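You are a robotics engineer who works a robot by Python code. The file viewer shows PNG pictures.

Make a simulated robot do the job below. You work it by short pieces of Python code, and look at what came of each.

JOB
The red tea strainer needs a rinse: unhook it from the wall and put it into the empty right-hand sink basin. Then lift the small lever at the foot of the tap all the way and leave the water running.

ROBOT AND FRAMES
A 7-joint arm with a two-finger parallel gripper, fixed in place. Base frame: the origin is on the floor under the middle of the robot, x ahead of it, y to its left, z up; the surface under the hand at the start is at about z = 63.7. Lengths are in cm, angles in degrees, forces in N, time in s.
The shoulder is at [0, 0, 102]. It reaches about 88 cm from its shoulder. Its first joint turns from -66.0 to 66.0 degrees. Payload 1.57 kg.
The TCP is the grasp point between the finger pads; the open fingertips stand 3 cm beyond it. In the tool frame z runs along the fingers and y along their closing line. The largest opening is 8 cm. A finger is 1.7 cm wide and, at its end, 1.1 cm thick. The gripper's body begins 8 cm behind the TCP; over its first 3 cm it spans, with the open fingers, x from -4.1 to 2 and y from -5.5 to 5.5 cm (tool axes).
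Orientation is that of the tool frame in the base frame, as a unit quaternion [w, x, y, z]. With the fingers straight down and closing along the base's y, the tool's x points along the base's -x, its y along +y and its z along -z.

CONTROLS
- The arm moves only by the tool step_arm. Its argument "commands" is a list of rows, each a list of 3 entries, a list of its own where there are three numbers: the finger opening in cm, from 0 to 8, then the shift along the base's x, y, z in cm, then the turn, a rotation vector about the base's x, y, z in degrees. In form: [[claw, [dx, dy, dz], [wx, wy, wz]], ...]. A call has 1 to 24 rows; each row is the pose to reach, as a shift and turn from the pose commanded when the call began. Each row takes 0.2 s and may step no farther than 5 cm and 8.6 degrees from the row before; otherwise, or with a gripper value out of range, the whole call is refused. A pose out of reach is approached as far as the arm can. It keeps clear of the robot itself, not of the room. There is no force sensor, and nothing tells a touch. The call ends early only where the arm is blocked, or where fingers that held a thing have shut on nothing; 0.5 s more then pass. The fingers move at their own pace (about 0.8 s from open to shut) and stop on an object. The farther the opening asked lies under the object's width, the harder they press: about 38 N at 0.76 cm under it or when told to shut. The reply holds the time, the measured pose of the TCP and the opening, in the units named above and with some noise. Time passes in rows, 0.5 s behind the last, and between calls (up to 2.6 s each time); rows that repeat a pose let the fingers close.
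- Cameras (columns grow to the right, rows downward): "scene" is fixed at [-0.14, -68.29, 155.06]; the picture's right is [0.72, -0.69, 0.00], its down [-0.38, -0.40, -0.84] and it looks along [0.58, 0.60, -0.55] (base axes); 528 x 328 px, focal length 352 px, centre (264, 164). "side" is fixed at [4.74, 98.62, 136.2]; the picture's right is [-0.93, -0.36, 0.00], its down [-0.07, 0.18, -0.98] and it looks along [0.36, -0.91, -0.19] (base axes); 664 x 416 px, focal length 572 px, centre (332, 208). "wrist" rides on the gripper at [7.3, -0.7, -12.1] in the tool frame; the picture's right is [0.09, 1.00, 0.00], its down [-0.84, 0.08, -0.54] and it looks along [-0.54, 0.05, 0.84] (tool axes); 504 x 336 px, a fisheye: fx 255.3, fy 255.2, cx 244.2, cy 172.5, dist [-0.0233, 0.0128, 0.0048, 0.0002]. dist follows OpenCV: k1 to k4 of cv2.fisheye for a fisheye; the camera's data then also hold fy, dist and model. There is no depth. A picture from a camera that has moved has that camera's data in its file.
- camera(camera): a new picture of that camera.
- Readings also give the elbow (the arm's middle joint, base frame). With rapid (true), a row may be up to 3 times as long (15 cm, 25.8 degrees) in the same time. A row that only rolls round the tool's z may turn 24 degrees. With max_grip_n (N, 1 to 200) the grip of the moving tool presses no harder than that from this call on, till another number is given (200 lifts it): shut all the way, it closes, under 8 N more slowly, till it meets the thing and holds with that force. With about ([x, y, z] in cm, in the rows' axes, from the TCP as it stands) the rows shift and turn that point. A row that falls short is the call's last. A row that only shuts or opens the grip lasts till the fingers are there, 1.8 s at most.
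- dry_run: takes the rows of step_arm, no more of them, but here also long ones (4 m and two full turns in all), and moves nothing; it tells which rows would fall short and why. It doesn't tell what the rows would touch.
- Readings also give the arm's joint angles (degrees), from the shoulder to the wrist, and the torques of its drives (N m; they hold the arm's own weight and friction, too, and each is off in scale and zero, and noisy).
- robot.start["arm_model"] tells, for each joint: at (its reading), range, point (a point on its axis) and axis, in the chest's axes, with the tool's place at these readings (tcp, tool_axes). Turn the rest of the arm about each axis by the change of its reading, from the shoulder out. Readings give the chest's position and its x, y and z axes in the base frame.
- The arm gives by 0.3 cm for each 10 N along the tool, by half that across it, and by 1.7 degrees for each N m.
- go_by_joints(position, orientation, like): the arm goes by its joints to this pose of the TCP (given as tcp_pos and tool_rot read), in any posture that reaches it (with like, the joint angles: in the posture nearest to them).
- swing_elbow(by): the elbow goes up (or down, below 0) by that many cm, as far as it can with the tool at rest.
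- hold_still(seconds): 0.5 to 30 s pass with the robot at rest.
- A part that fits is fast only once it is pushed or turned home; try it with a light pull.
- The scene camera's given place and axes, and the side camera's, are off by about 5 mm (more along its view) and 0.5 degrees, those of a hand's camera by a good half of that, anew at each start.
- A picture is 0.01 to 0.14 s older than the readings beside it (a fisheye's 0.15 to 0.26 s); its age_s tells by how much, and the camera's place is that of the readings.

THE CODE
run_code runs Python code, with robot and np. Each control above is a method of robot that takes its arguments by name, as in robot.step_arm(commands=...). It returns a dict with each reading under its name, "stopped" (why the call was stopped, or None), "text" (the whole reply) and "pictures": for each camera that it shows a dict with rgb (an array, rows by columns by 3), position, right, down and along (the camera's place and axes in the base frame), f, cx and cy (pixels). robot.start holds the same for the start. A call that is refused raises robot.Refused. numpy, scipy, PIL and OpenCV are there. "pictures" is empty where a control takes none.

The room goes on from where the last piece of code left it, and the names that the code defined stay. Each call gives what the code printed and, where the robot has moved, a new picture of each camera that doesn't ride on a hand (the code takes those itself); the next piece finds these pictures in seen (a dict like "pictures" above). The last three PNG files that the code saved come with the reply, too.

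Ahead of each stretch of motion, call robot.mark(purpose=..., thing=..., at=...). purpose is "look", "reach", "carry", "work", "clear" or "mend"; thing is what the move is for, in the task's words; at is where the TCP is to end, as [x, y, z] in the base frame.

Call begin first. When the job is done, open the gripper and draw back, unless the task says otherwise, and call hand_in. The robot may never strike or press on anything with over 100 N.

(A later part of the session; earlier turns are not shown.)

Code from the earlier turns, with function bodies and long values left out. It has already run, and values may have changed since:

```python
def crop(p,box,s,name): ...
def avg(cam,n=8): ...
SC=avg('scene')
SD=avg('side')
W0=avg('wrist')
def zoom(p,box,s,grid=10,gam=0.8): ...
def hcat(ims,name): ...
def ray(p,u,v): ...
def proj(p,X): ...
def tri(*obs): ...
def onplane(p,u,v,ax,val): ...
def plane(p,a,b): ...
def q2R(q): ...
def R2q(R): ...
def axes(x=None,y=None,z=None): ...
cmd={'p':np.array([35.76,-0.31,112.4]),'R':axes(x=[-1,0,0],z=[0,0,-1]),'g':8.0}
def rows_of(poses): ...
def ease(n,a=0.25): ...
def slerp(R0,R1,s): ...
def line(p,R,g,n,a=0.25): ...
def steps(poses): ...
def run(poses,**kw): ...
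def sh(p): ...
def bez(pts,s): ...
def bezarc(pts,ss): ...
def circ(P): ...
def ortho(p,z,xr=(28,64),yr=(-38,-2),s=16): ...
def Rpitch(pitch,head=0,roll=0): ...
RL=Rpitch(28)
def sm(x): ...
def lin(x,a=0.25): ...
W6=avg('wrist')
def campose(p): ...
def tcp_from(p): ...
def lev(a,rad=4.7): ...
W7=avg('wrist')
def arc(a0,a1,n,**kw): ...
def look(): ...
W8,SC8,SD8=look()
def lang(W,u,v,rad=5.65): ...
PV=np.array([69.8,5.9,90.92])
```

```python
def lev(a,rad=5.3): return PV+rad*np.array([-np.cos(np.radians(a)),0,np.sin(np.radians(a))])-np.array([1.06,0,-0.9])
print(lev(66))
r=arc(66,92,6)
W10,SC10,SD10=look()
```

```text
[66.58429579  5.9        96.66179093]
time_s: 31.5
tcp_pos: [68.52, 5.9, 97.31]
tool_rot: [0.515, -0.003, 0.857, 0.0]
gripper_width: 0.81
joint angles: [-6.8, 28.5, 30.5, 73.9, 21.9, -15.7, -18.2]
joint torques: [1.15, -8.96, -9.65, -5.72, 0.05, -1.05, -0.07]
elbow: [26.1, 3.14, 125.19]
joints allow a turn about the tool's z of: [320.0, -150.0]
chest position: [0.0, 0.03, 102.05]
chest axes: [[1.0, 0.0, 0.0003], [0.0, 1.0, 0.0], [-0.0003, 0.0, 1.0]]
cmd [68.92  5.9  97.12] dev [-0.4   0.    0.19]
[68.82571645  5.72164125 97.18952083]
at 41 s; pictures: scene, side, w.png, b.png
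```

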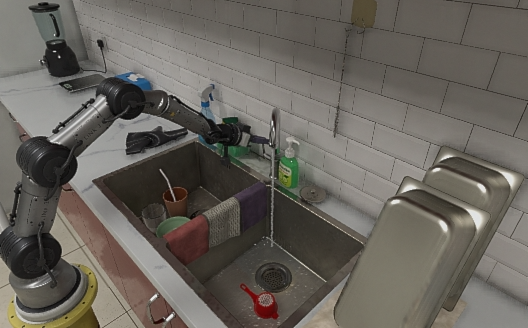

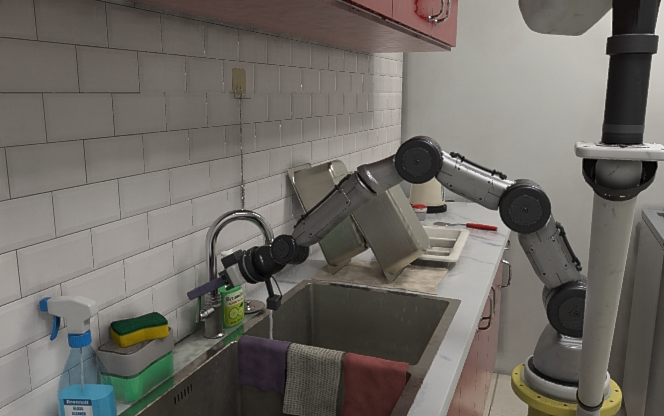

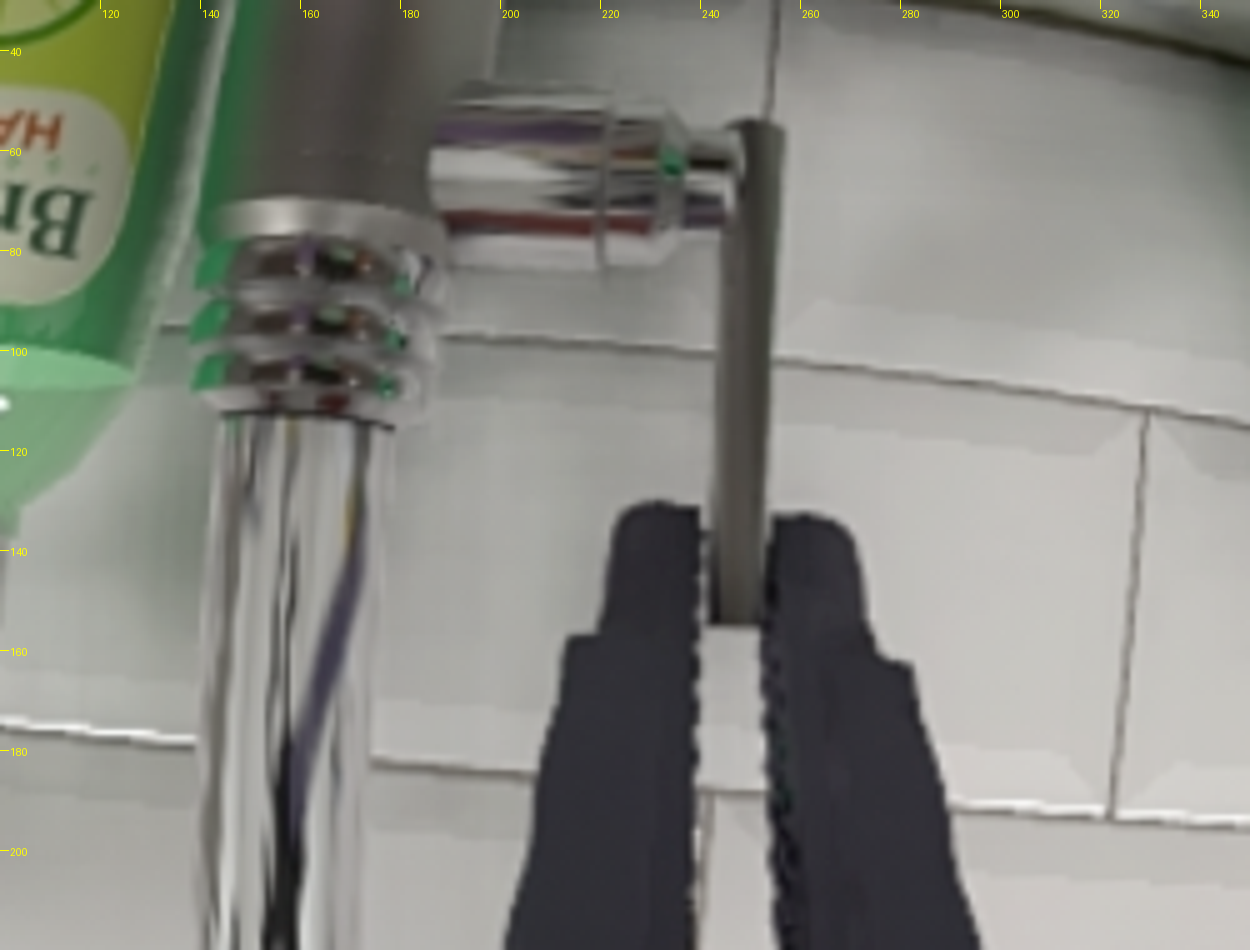

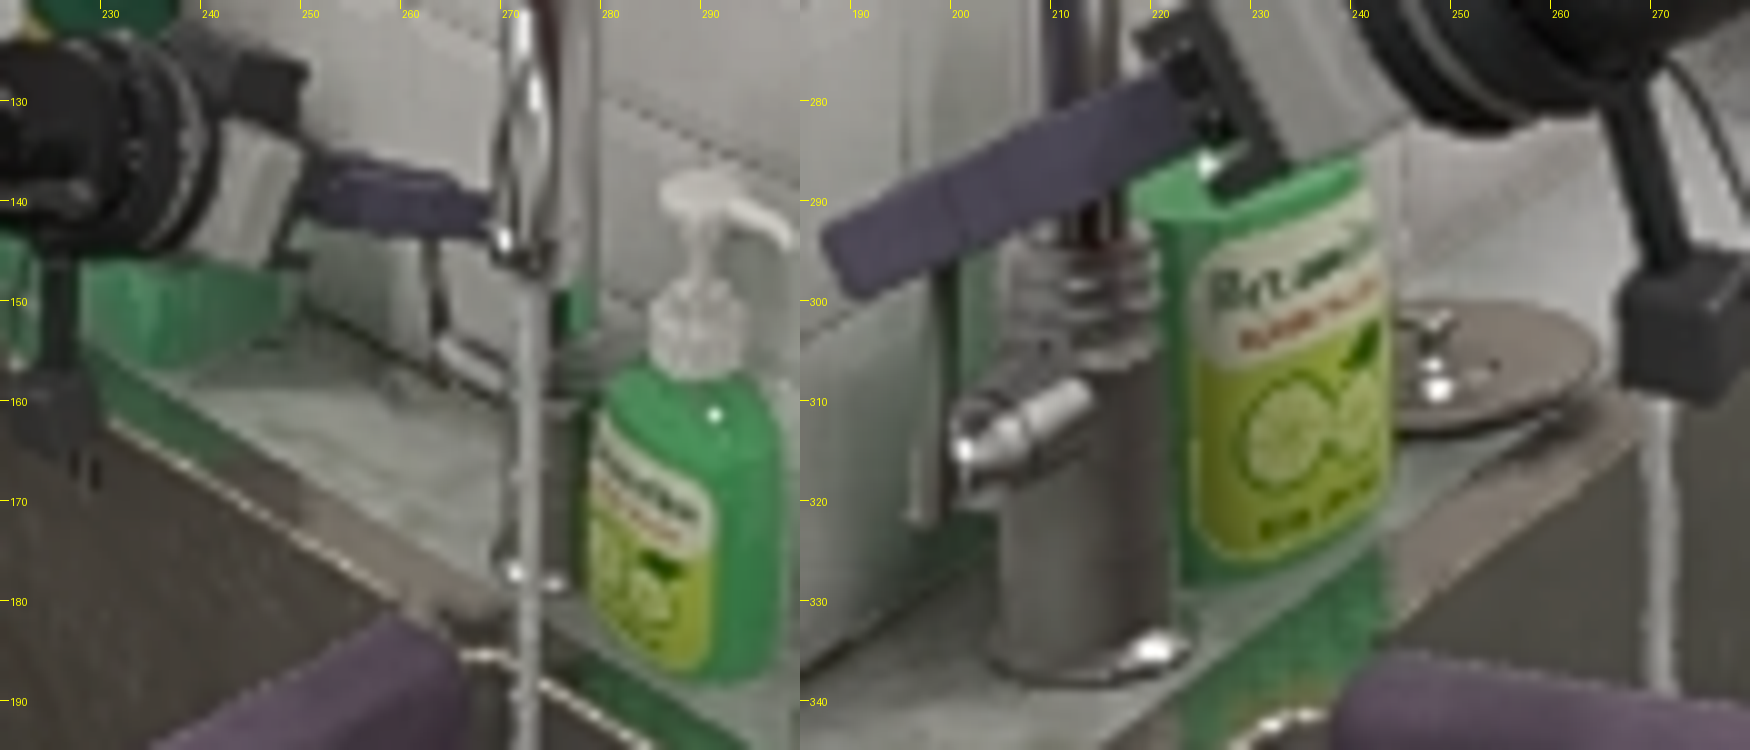

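```python
SDa=avg('side',4);SCa=avg('scene',4)
r=arc(92,101,3)
SDb=avg('side',3);SCb=avg('scene',3);W11=avg('wrist',2)
print(tcp_from(W11)[0])
hcat([zoom(p,(180,280,220,330),14,5) for p in (SD10,SDa,SDb)],'b.png')
hcat([zoom(p,(250,130,280,165),18,5) for p in (SC10,SCa,SCb)],'a.png')
zoom(W11,(100,30,350,220),5,grid=20).save('w.png')
```

```text
time_s: 47.6
tcp_pos: [69.4, 5.9, 97.2]
tool_rot: [0.514, -0.003, 0.858, 0.001]
gripper_width: 0.81
joint angles: [-6.6, 30.4, 29.3, 72.0, 22.6, -14.6, -19.0]
joint torques: [0.73, -10.54, -10.21, -5.78, -0.22, -1.46, 0.01]
elbow: [26.73, 3.2, 124.82]
joints allow a turn about the tool's z of: [320.0, -150.0]
chest position: [0.01, 0.03, 102.05]
chest axes: [[1.0, 0.0, 0.0002], [0.0, 1.0, 0.0], [-0.0002, 0.0, 1.0]]
cmd [69.75  5.9  97.02] dev [-0.35  0.    0.18]
[69.6275703   5.76539847 97.14514484]
at 51 s; pictures: scene, side, b.png, a.png, w.png
```

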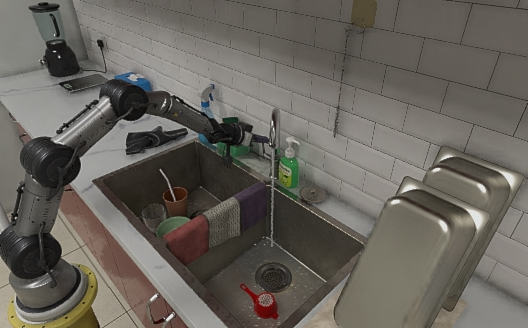

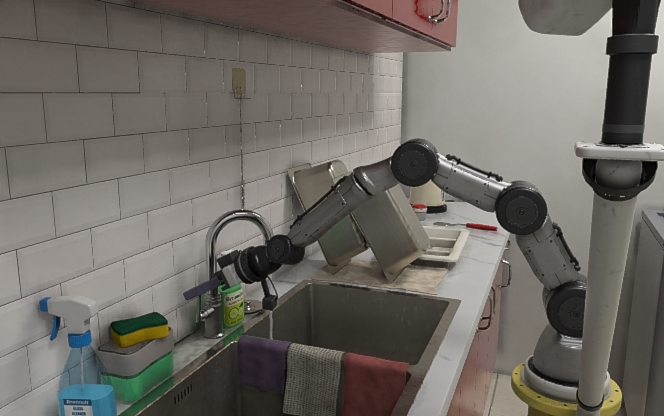

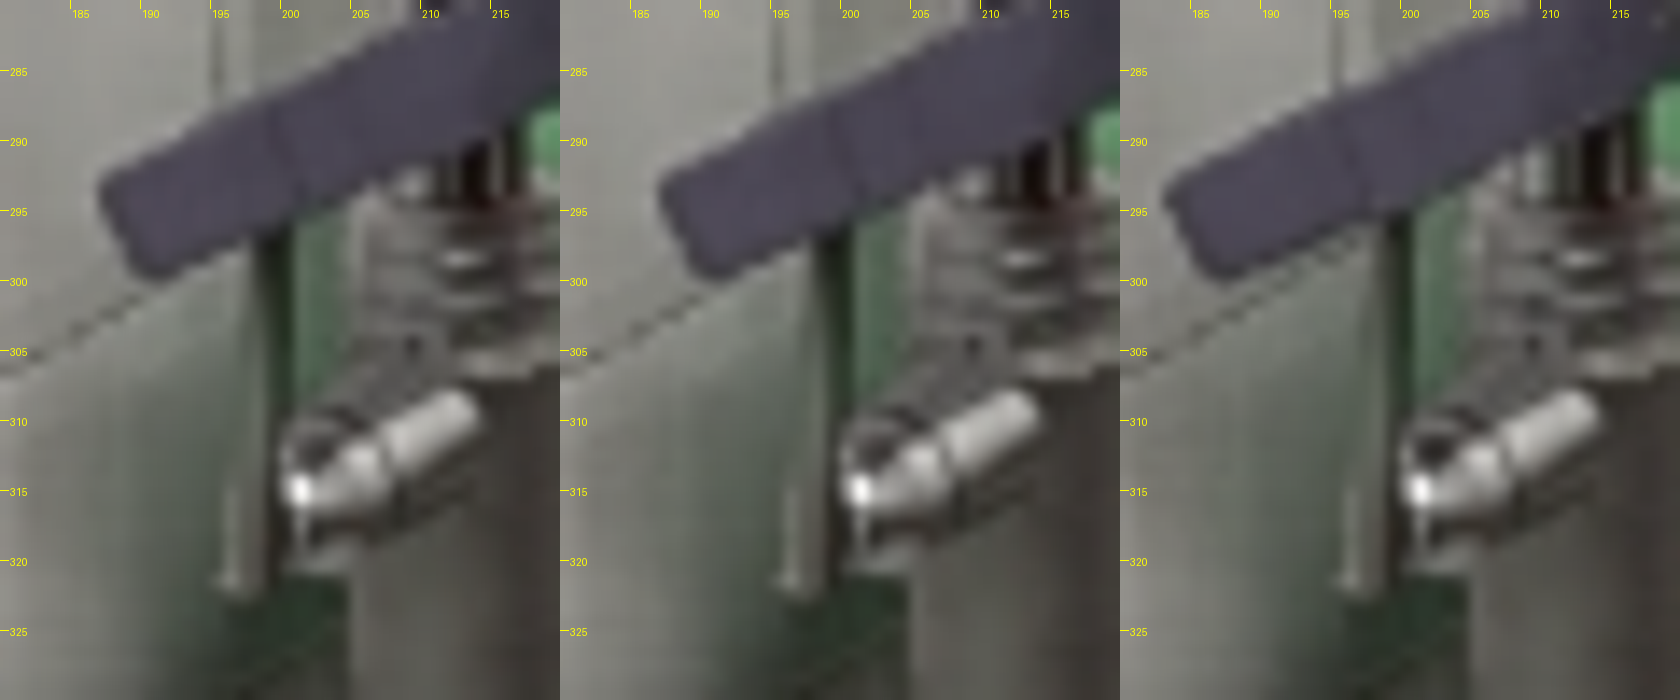

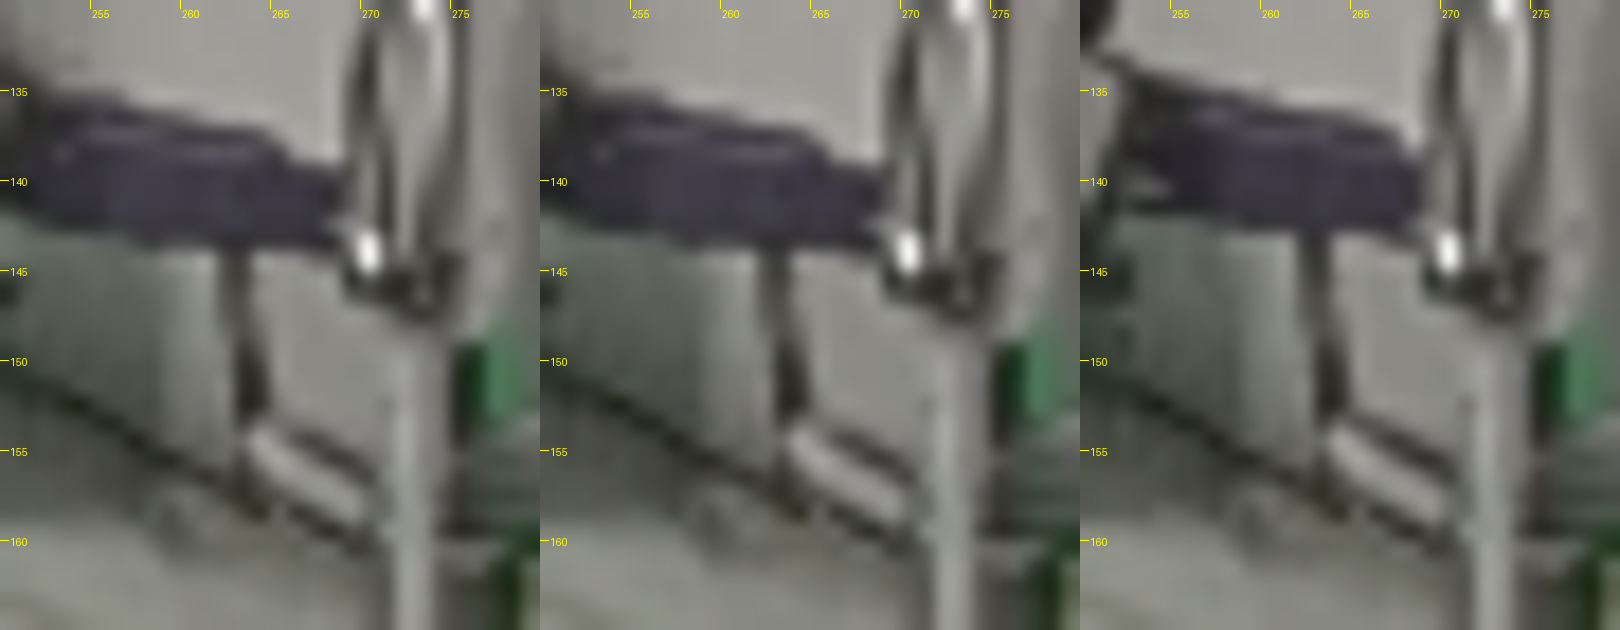

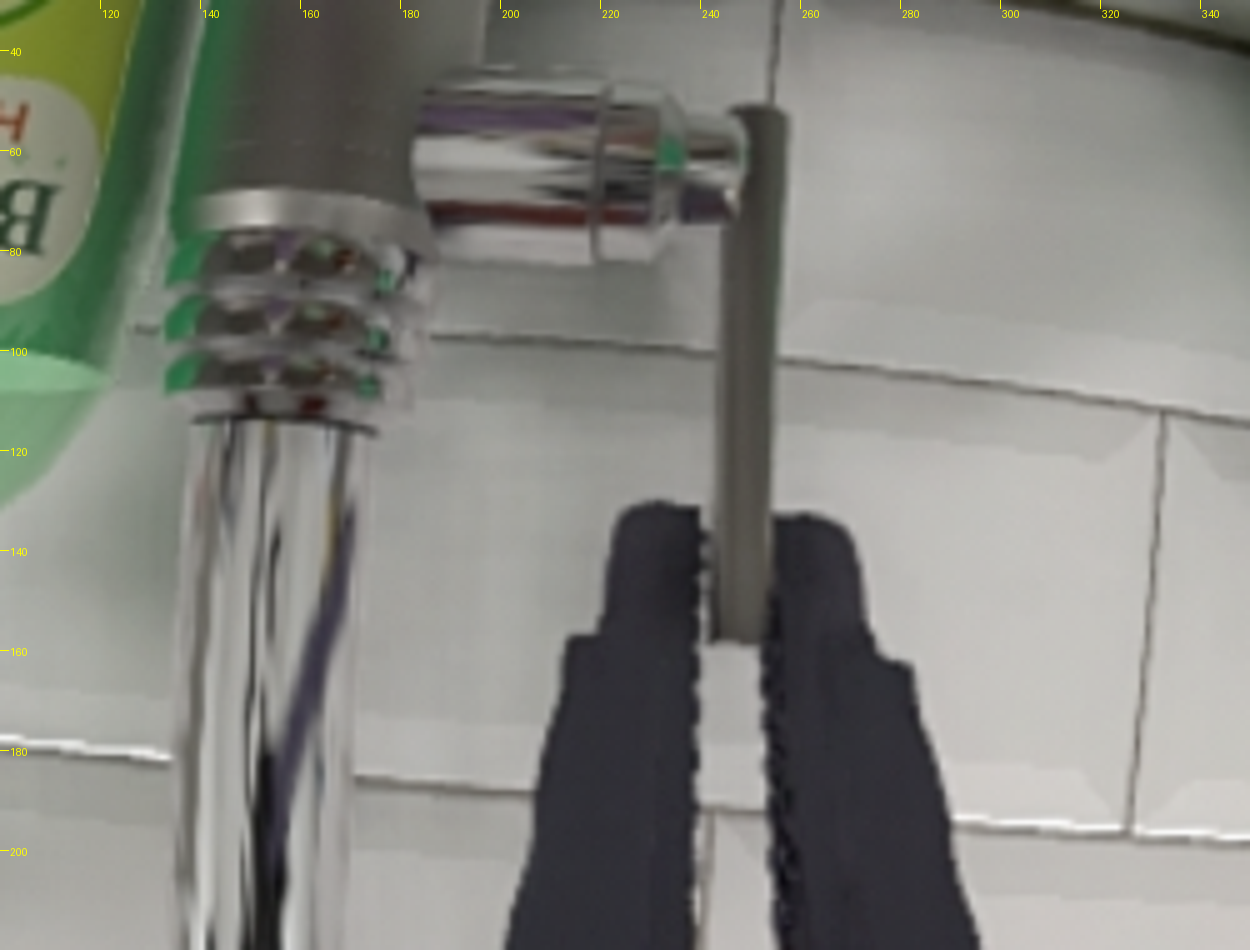

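```python
END=np.array([53,7,104.5])
robot.mark(purpose='clear',thing='small lever at the foot of the tap',at=END.tolist())
ps=[(3.0,cmd['p'].copy(),RL)]
for g,p,R in line(END,RL,8,11,0.35):
    ps.append((float(np.interp(-p[0],[-65,-54],[3.0,8.0])),p,R))
print(steps(ps),robot.dry_run(commands=rows_of(ps))['text'])
r=run(ps)
SDc=avg('side',4);SCc=avg('scene',4);W12=avg('wrist',2)
hcat([zoom(p,(180,280,220,330),14,5) for p in (SDb,SDc)]+[zoom(SCc,(250,130,280,165),18,5)],'b.png')
hcat([zoom(p,(110,0,400,328),3,0) for p in (SC,SCc)],'a.png')
zoom(W12,(0,0,504,336),2,grid=0).save('w.png')
```

```text
(np.float64(2.5702579670054133), np.float64(0.0)) every row is in reach
time_s: 54.6
tcp_pos: [53.04, 7.04, 104.58]
tool_rot: [0.514, 0.001, 0.858, 0.002]
gripper_width: 7.97
joint angles: [-11.8, -0.7, 34.2, 103.6, 29.7, -21.1, -22.2]
joint torques: [0.64, -6.7, -8.26, -4.28, -0.03, -0.76, -0.16]
elbow: [11.94, 2.62, 134.2]
joints allow a turn about the tool's z of: [280.0, -150.0]
chest position: [0.03, 0.03, 102.05]
chest axes: [[1.0, 0.0, 0.0], [0.0, 1.0, 0.0], [0.0, 0.0, 1.0]]
at 58 s; pictures: scene, side, b.png, a.png, w.png
```

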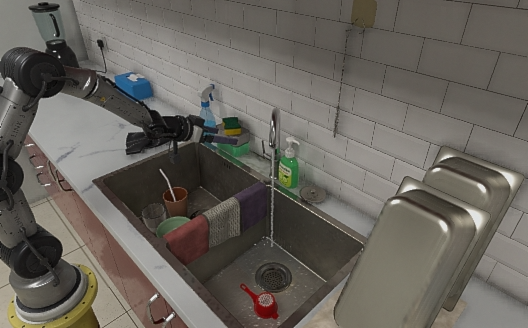

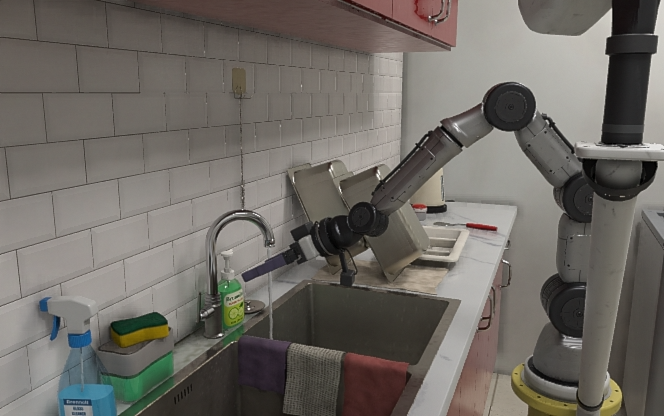

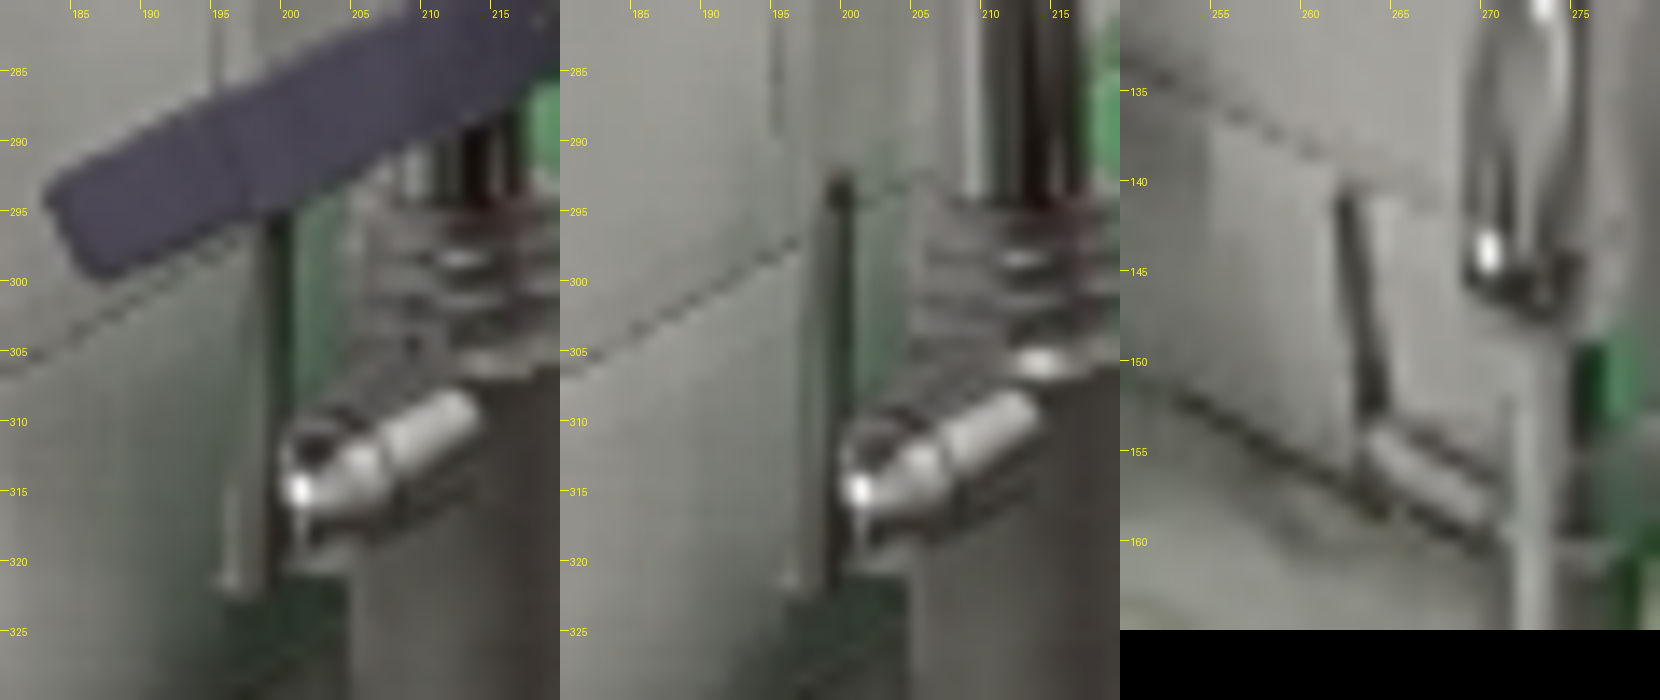

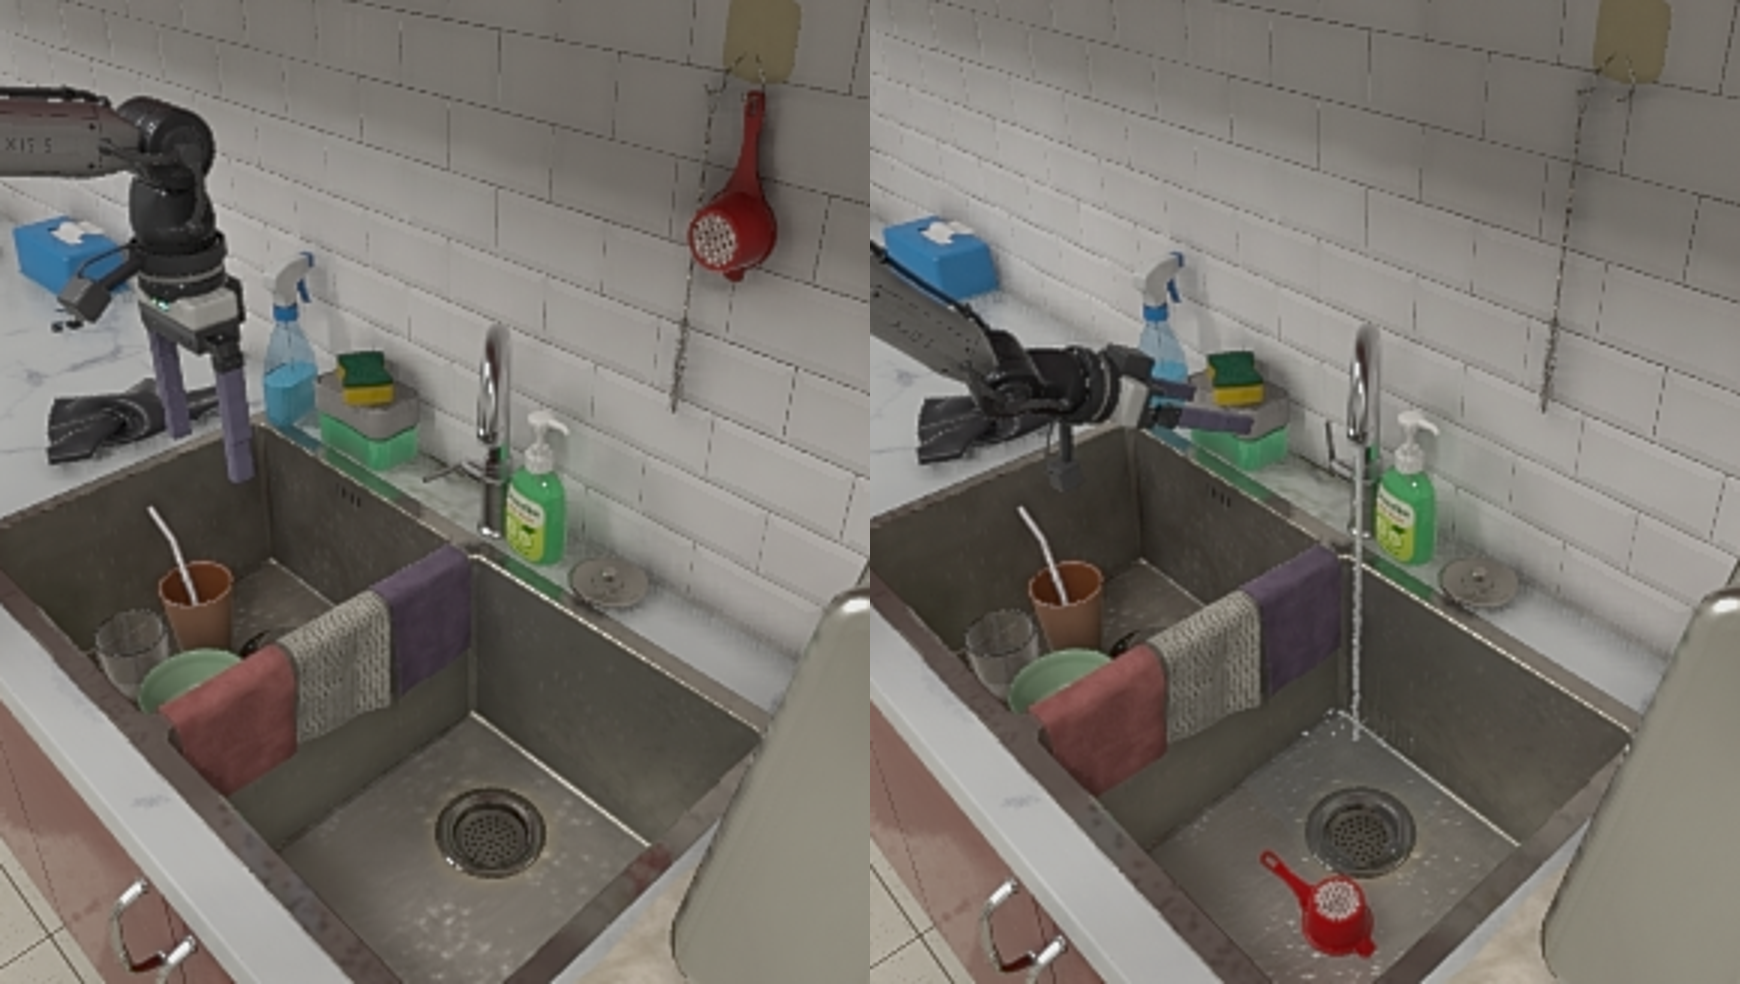

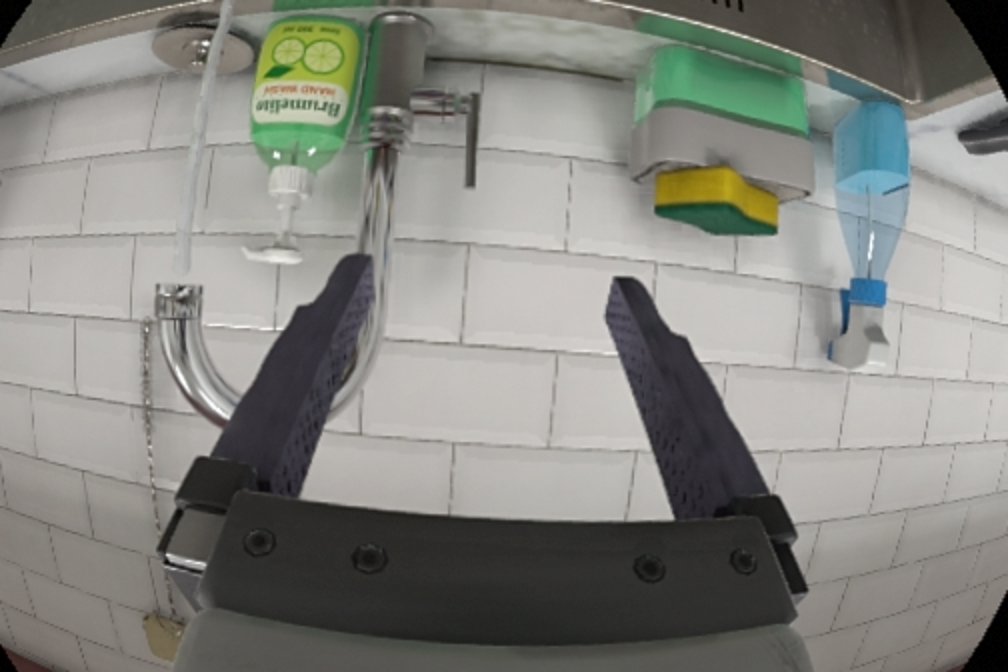

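Request:
hand_in()

```text
Handed in.
```

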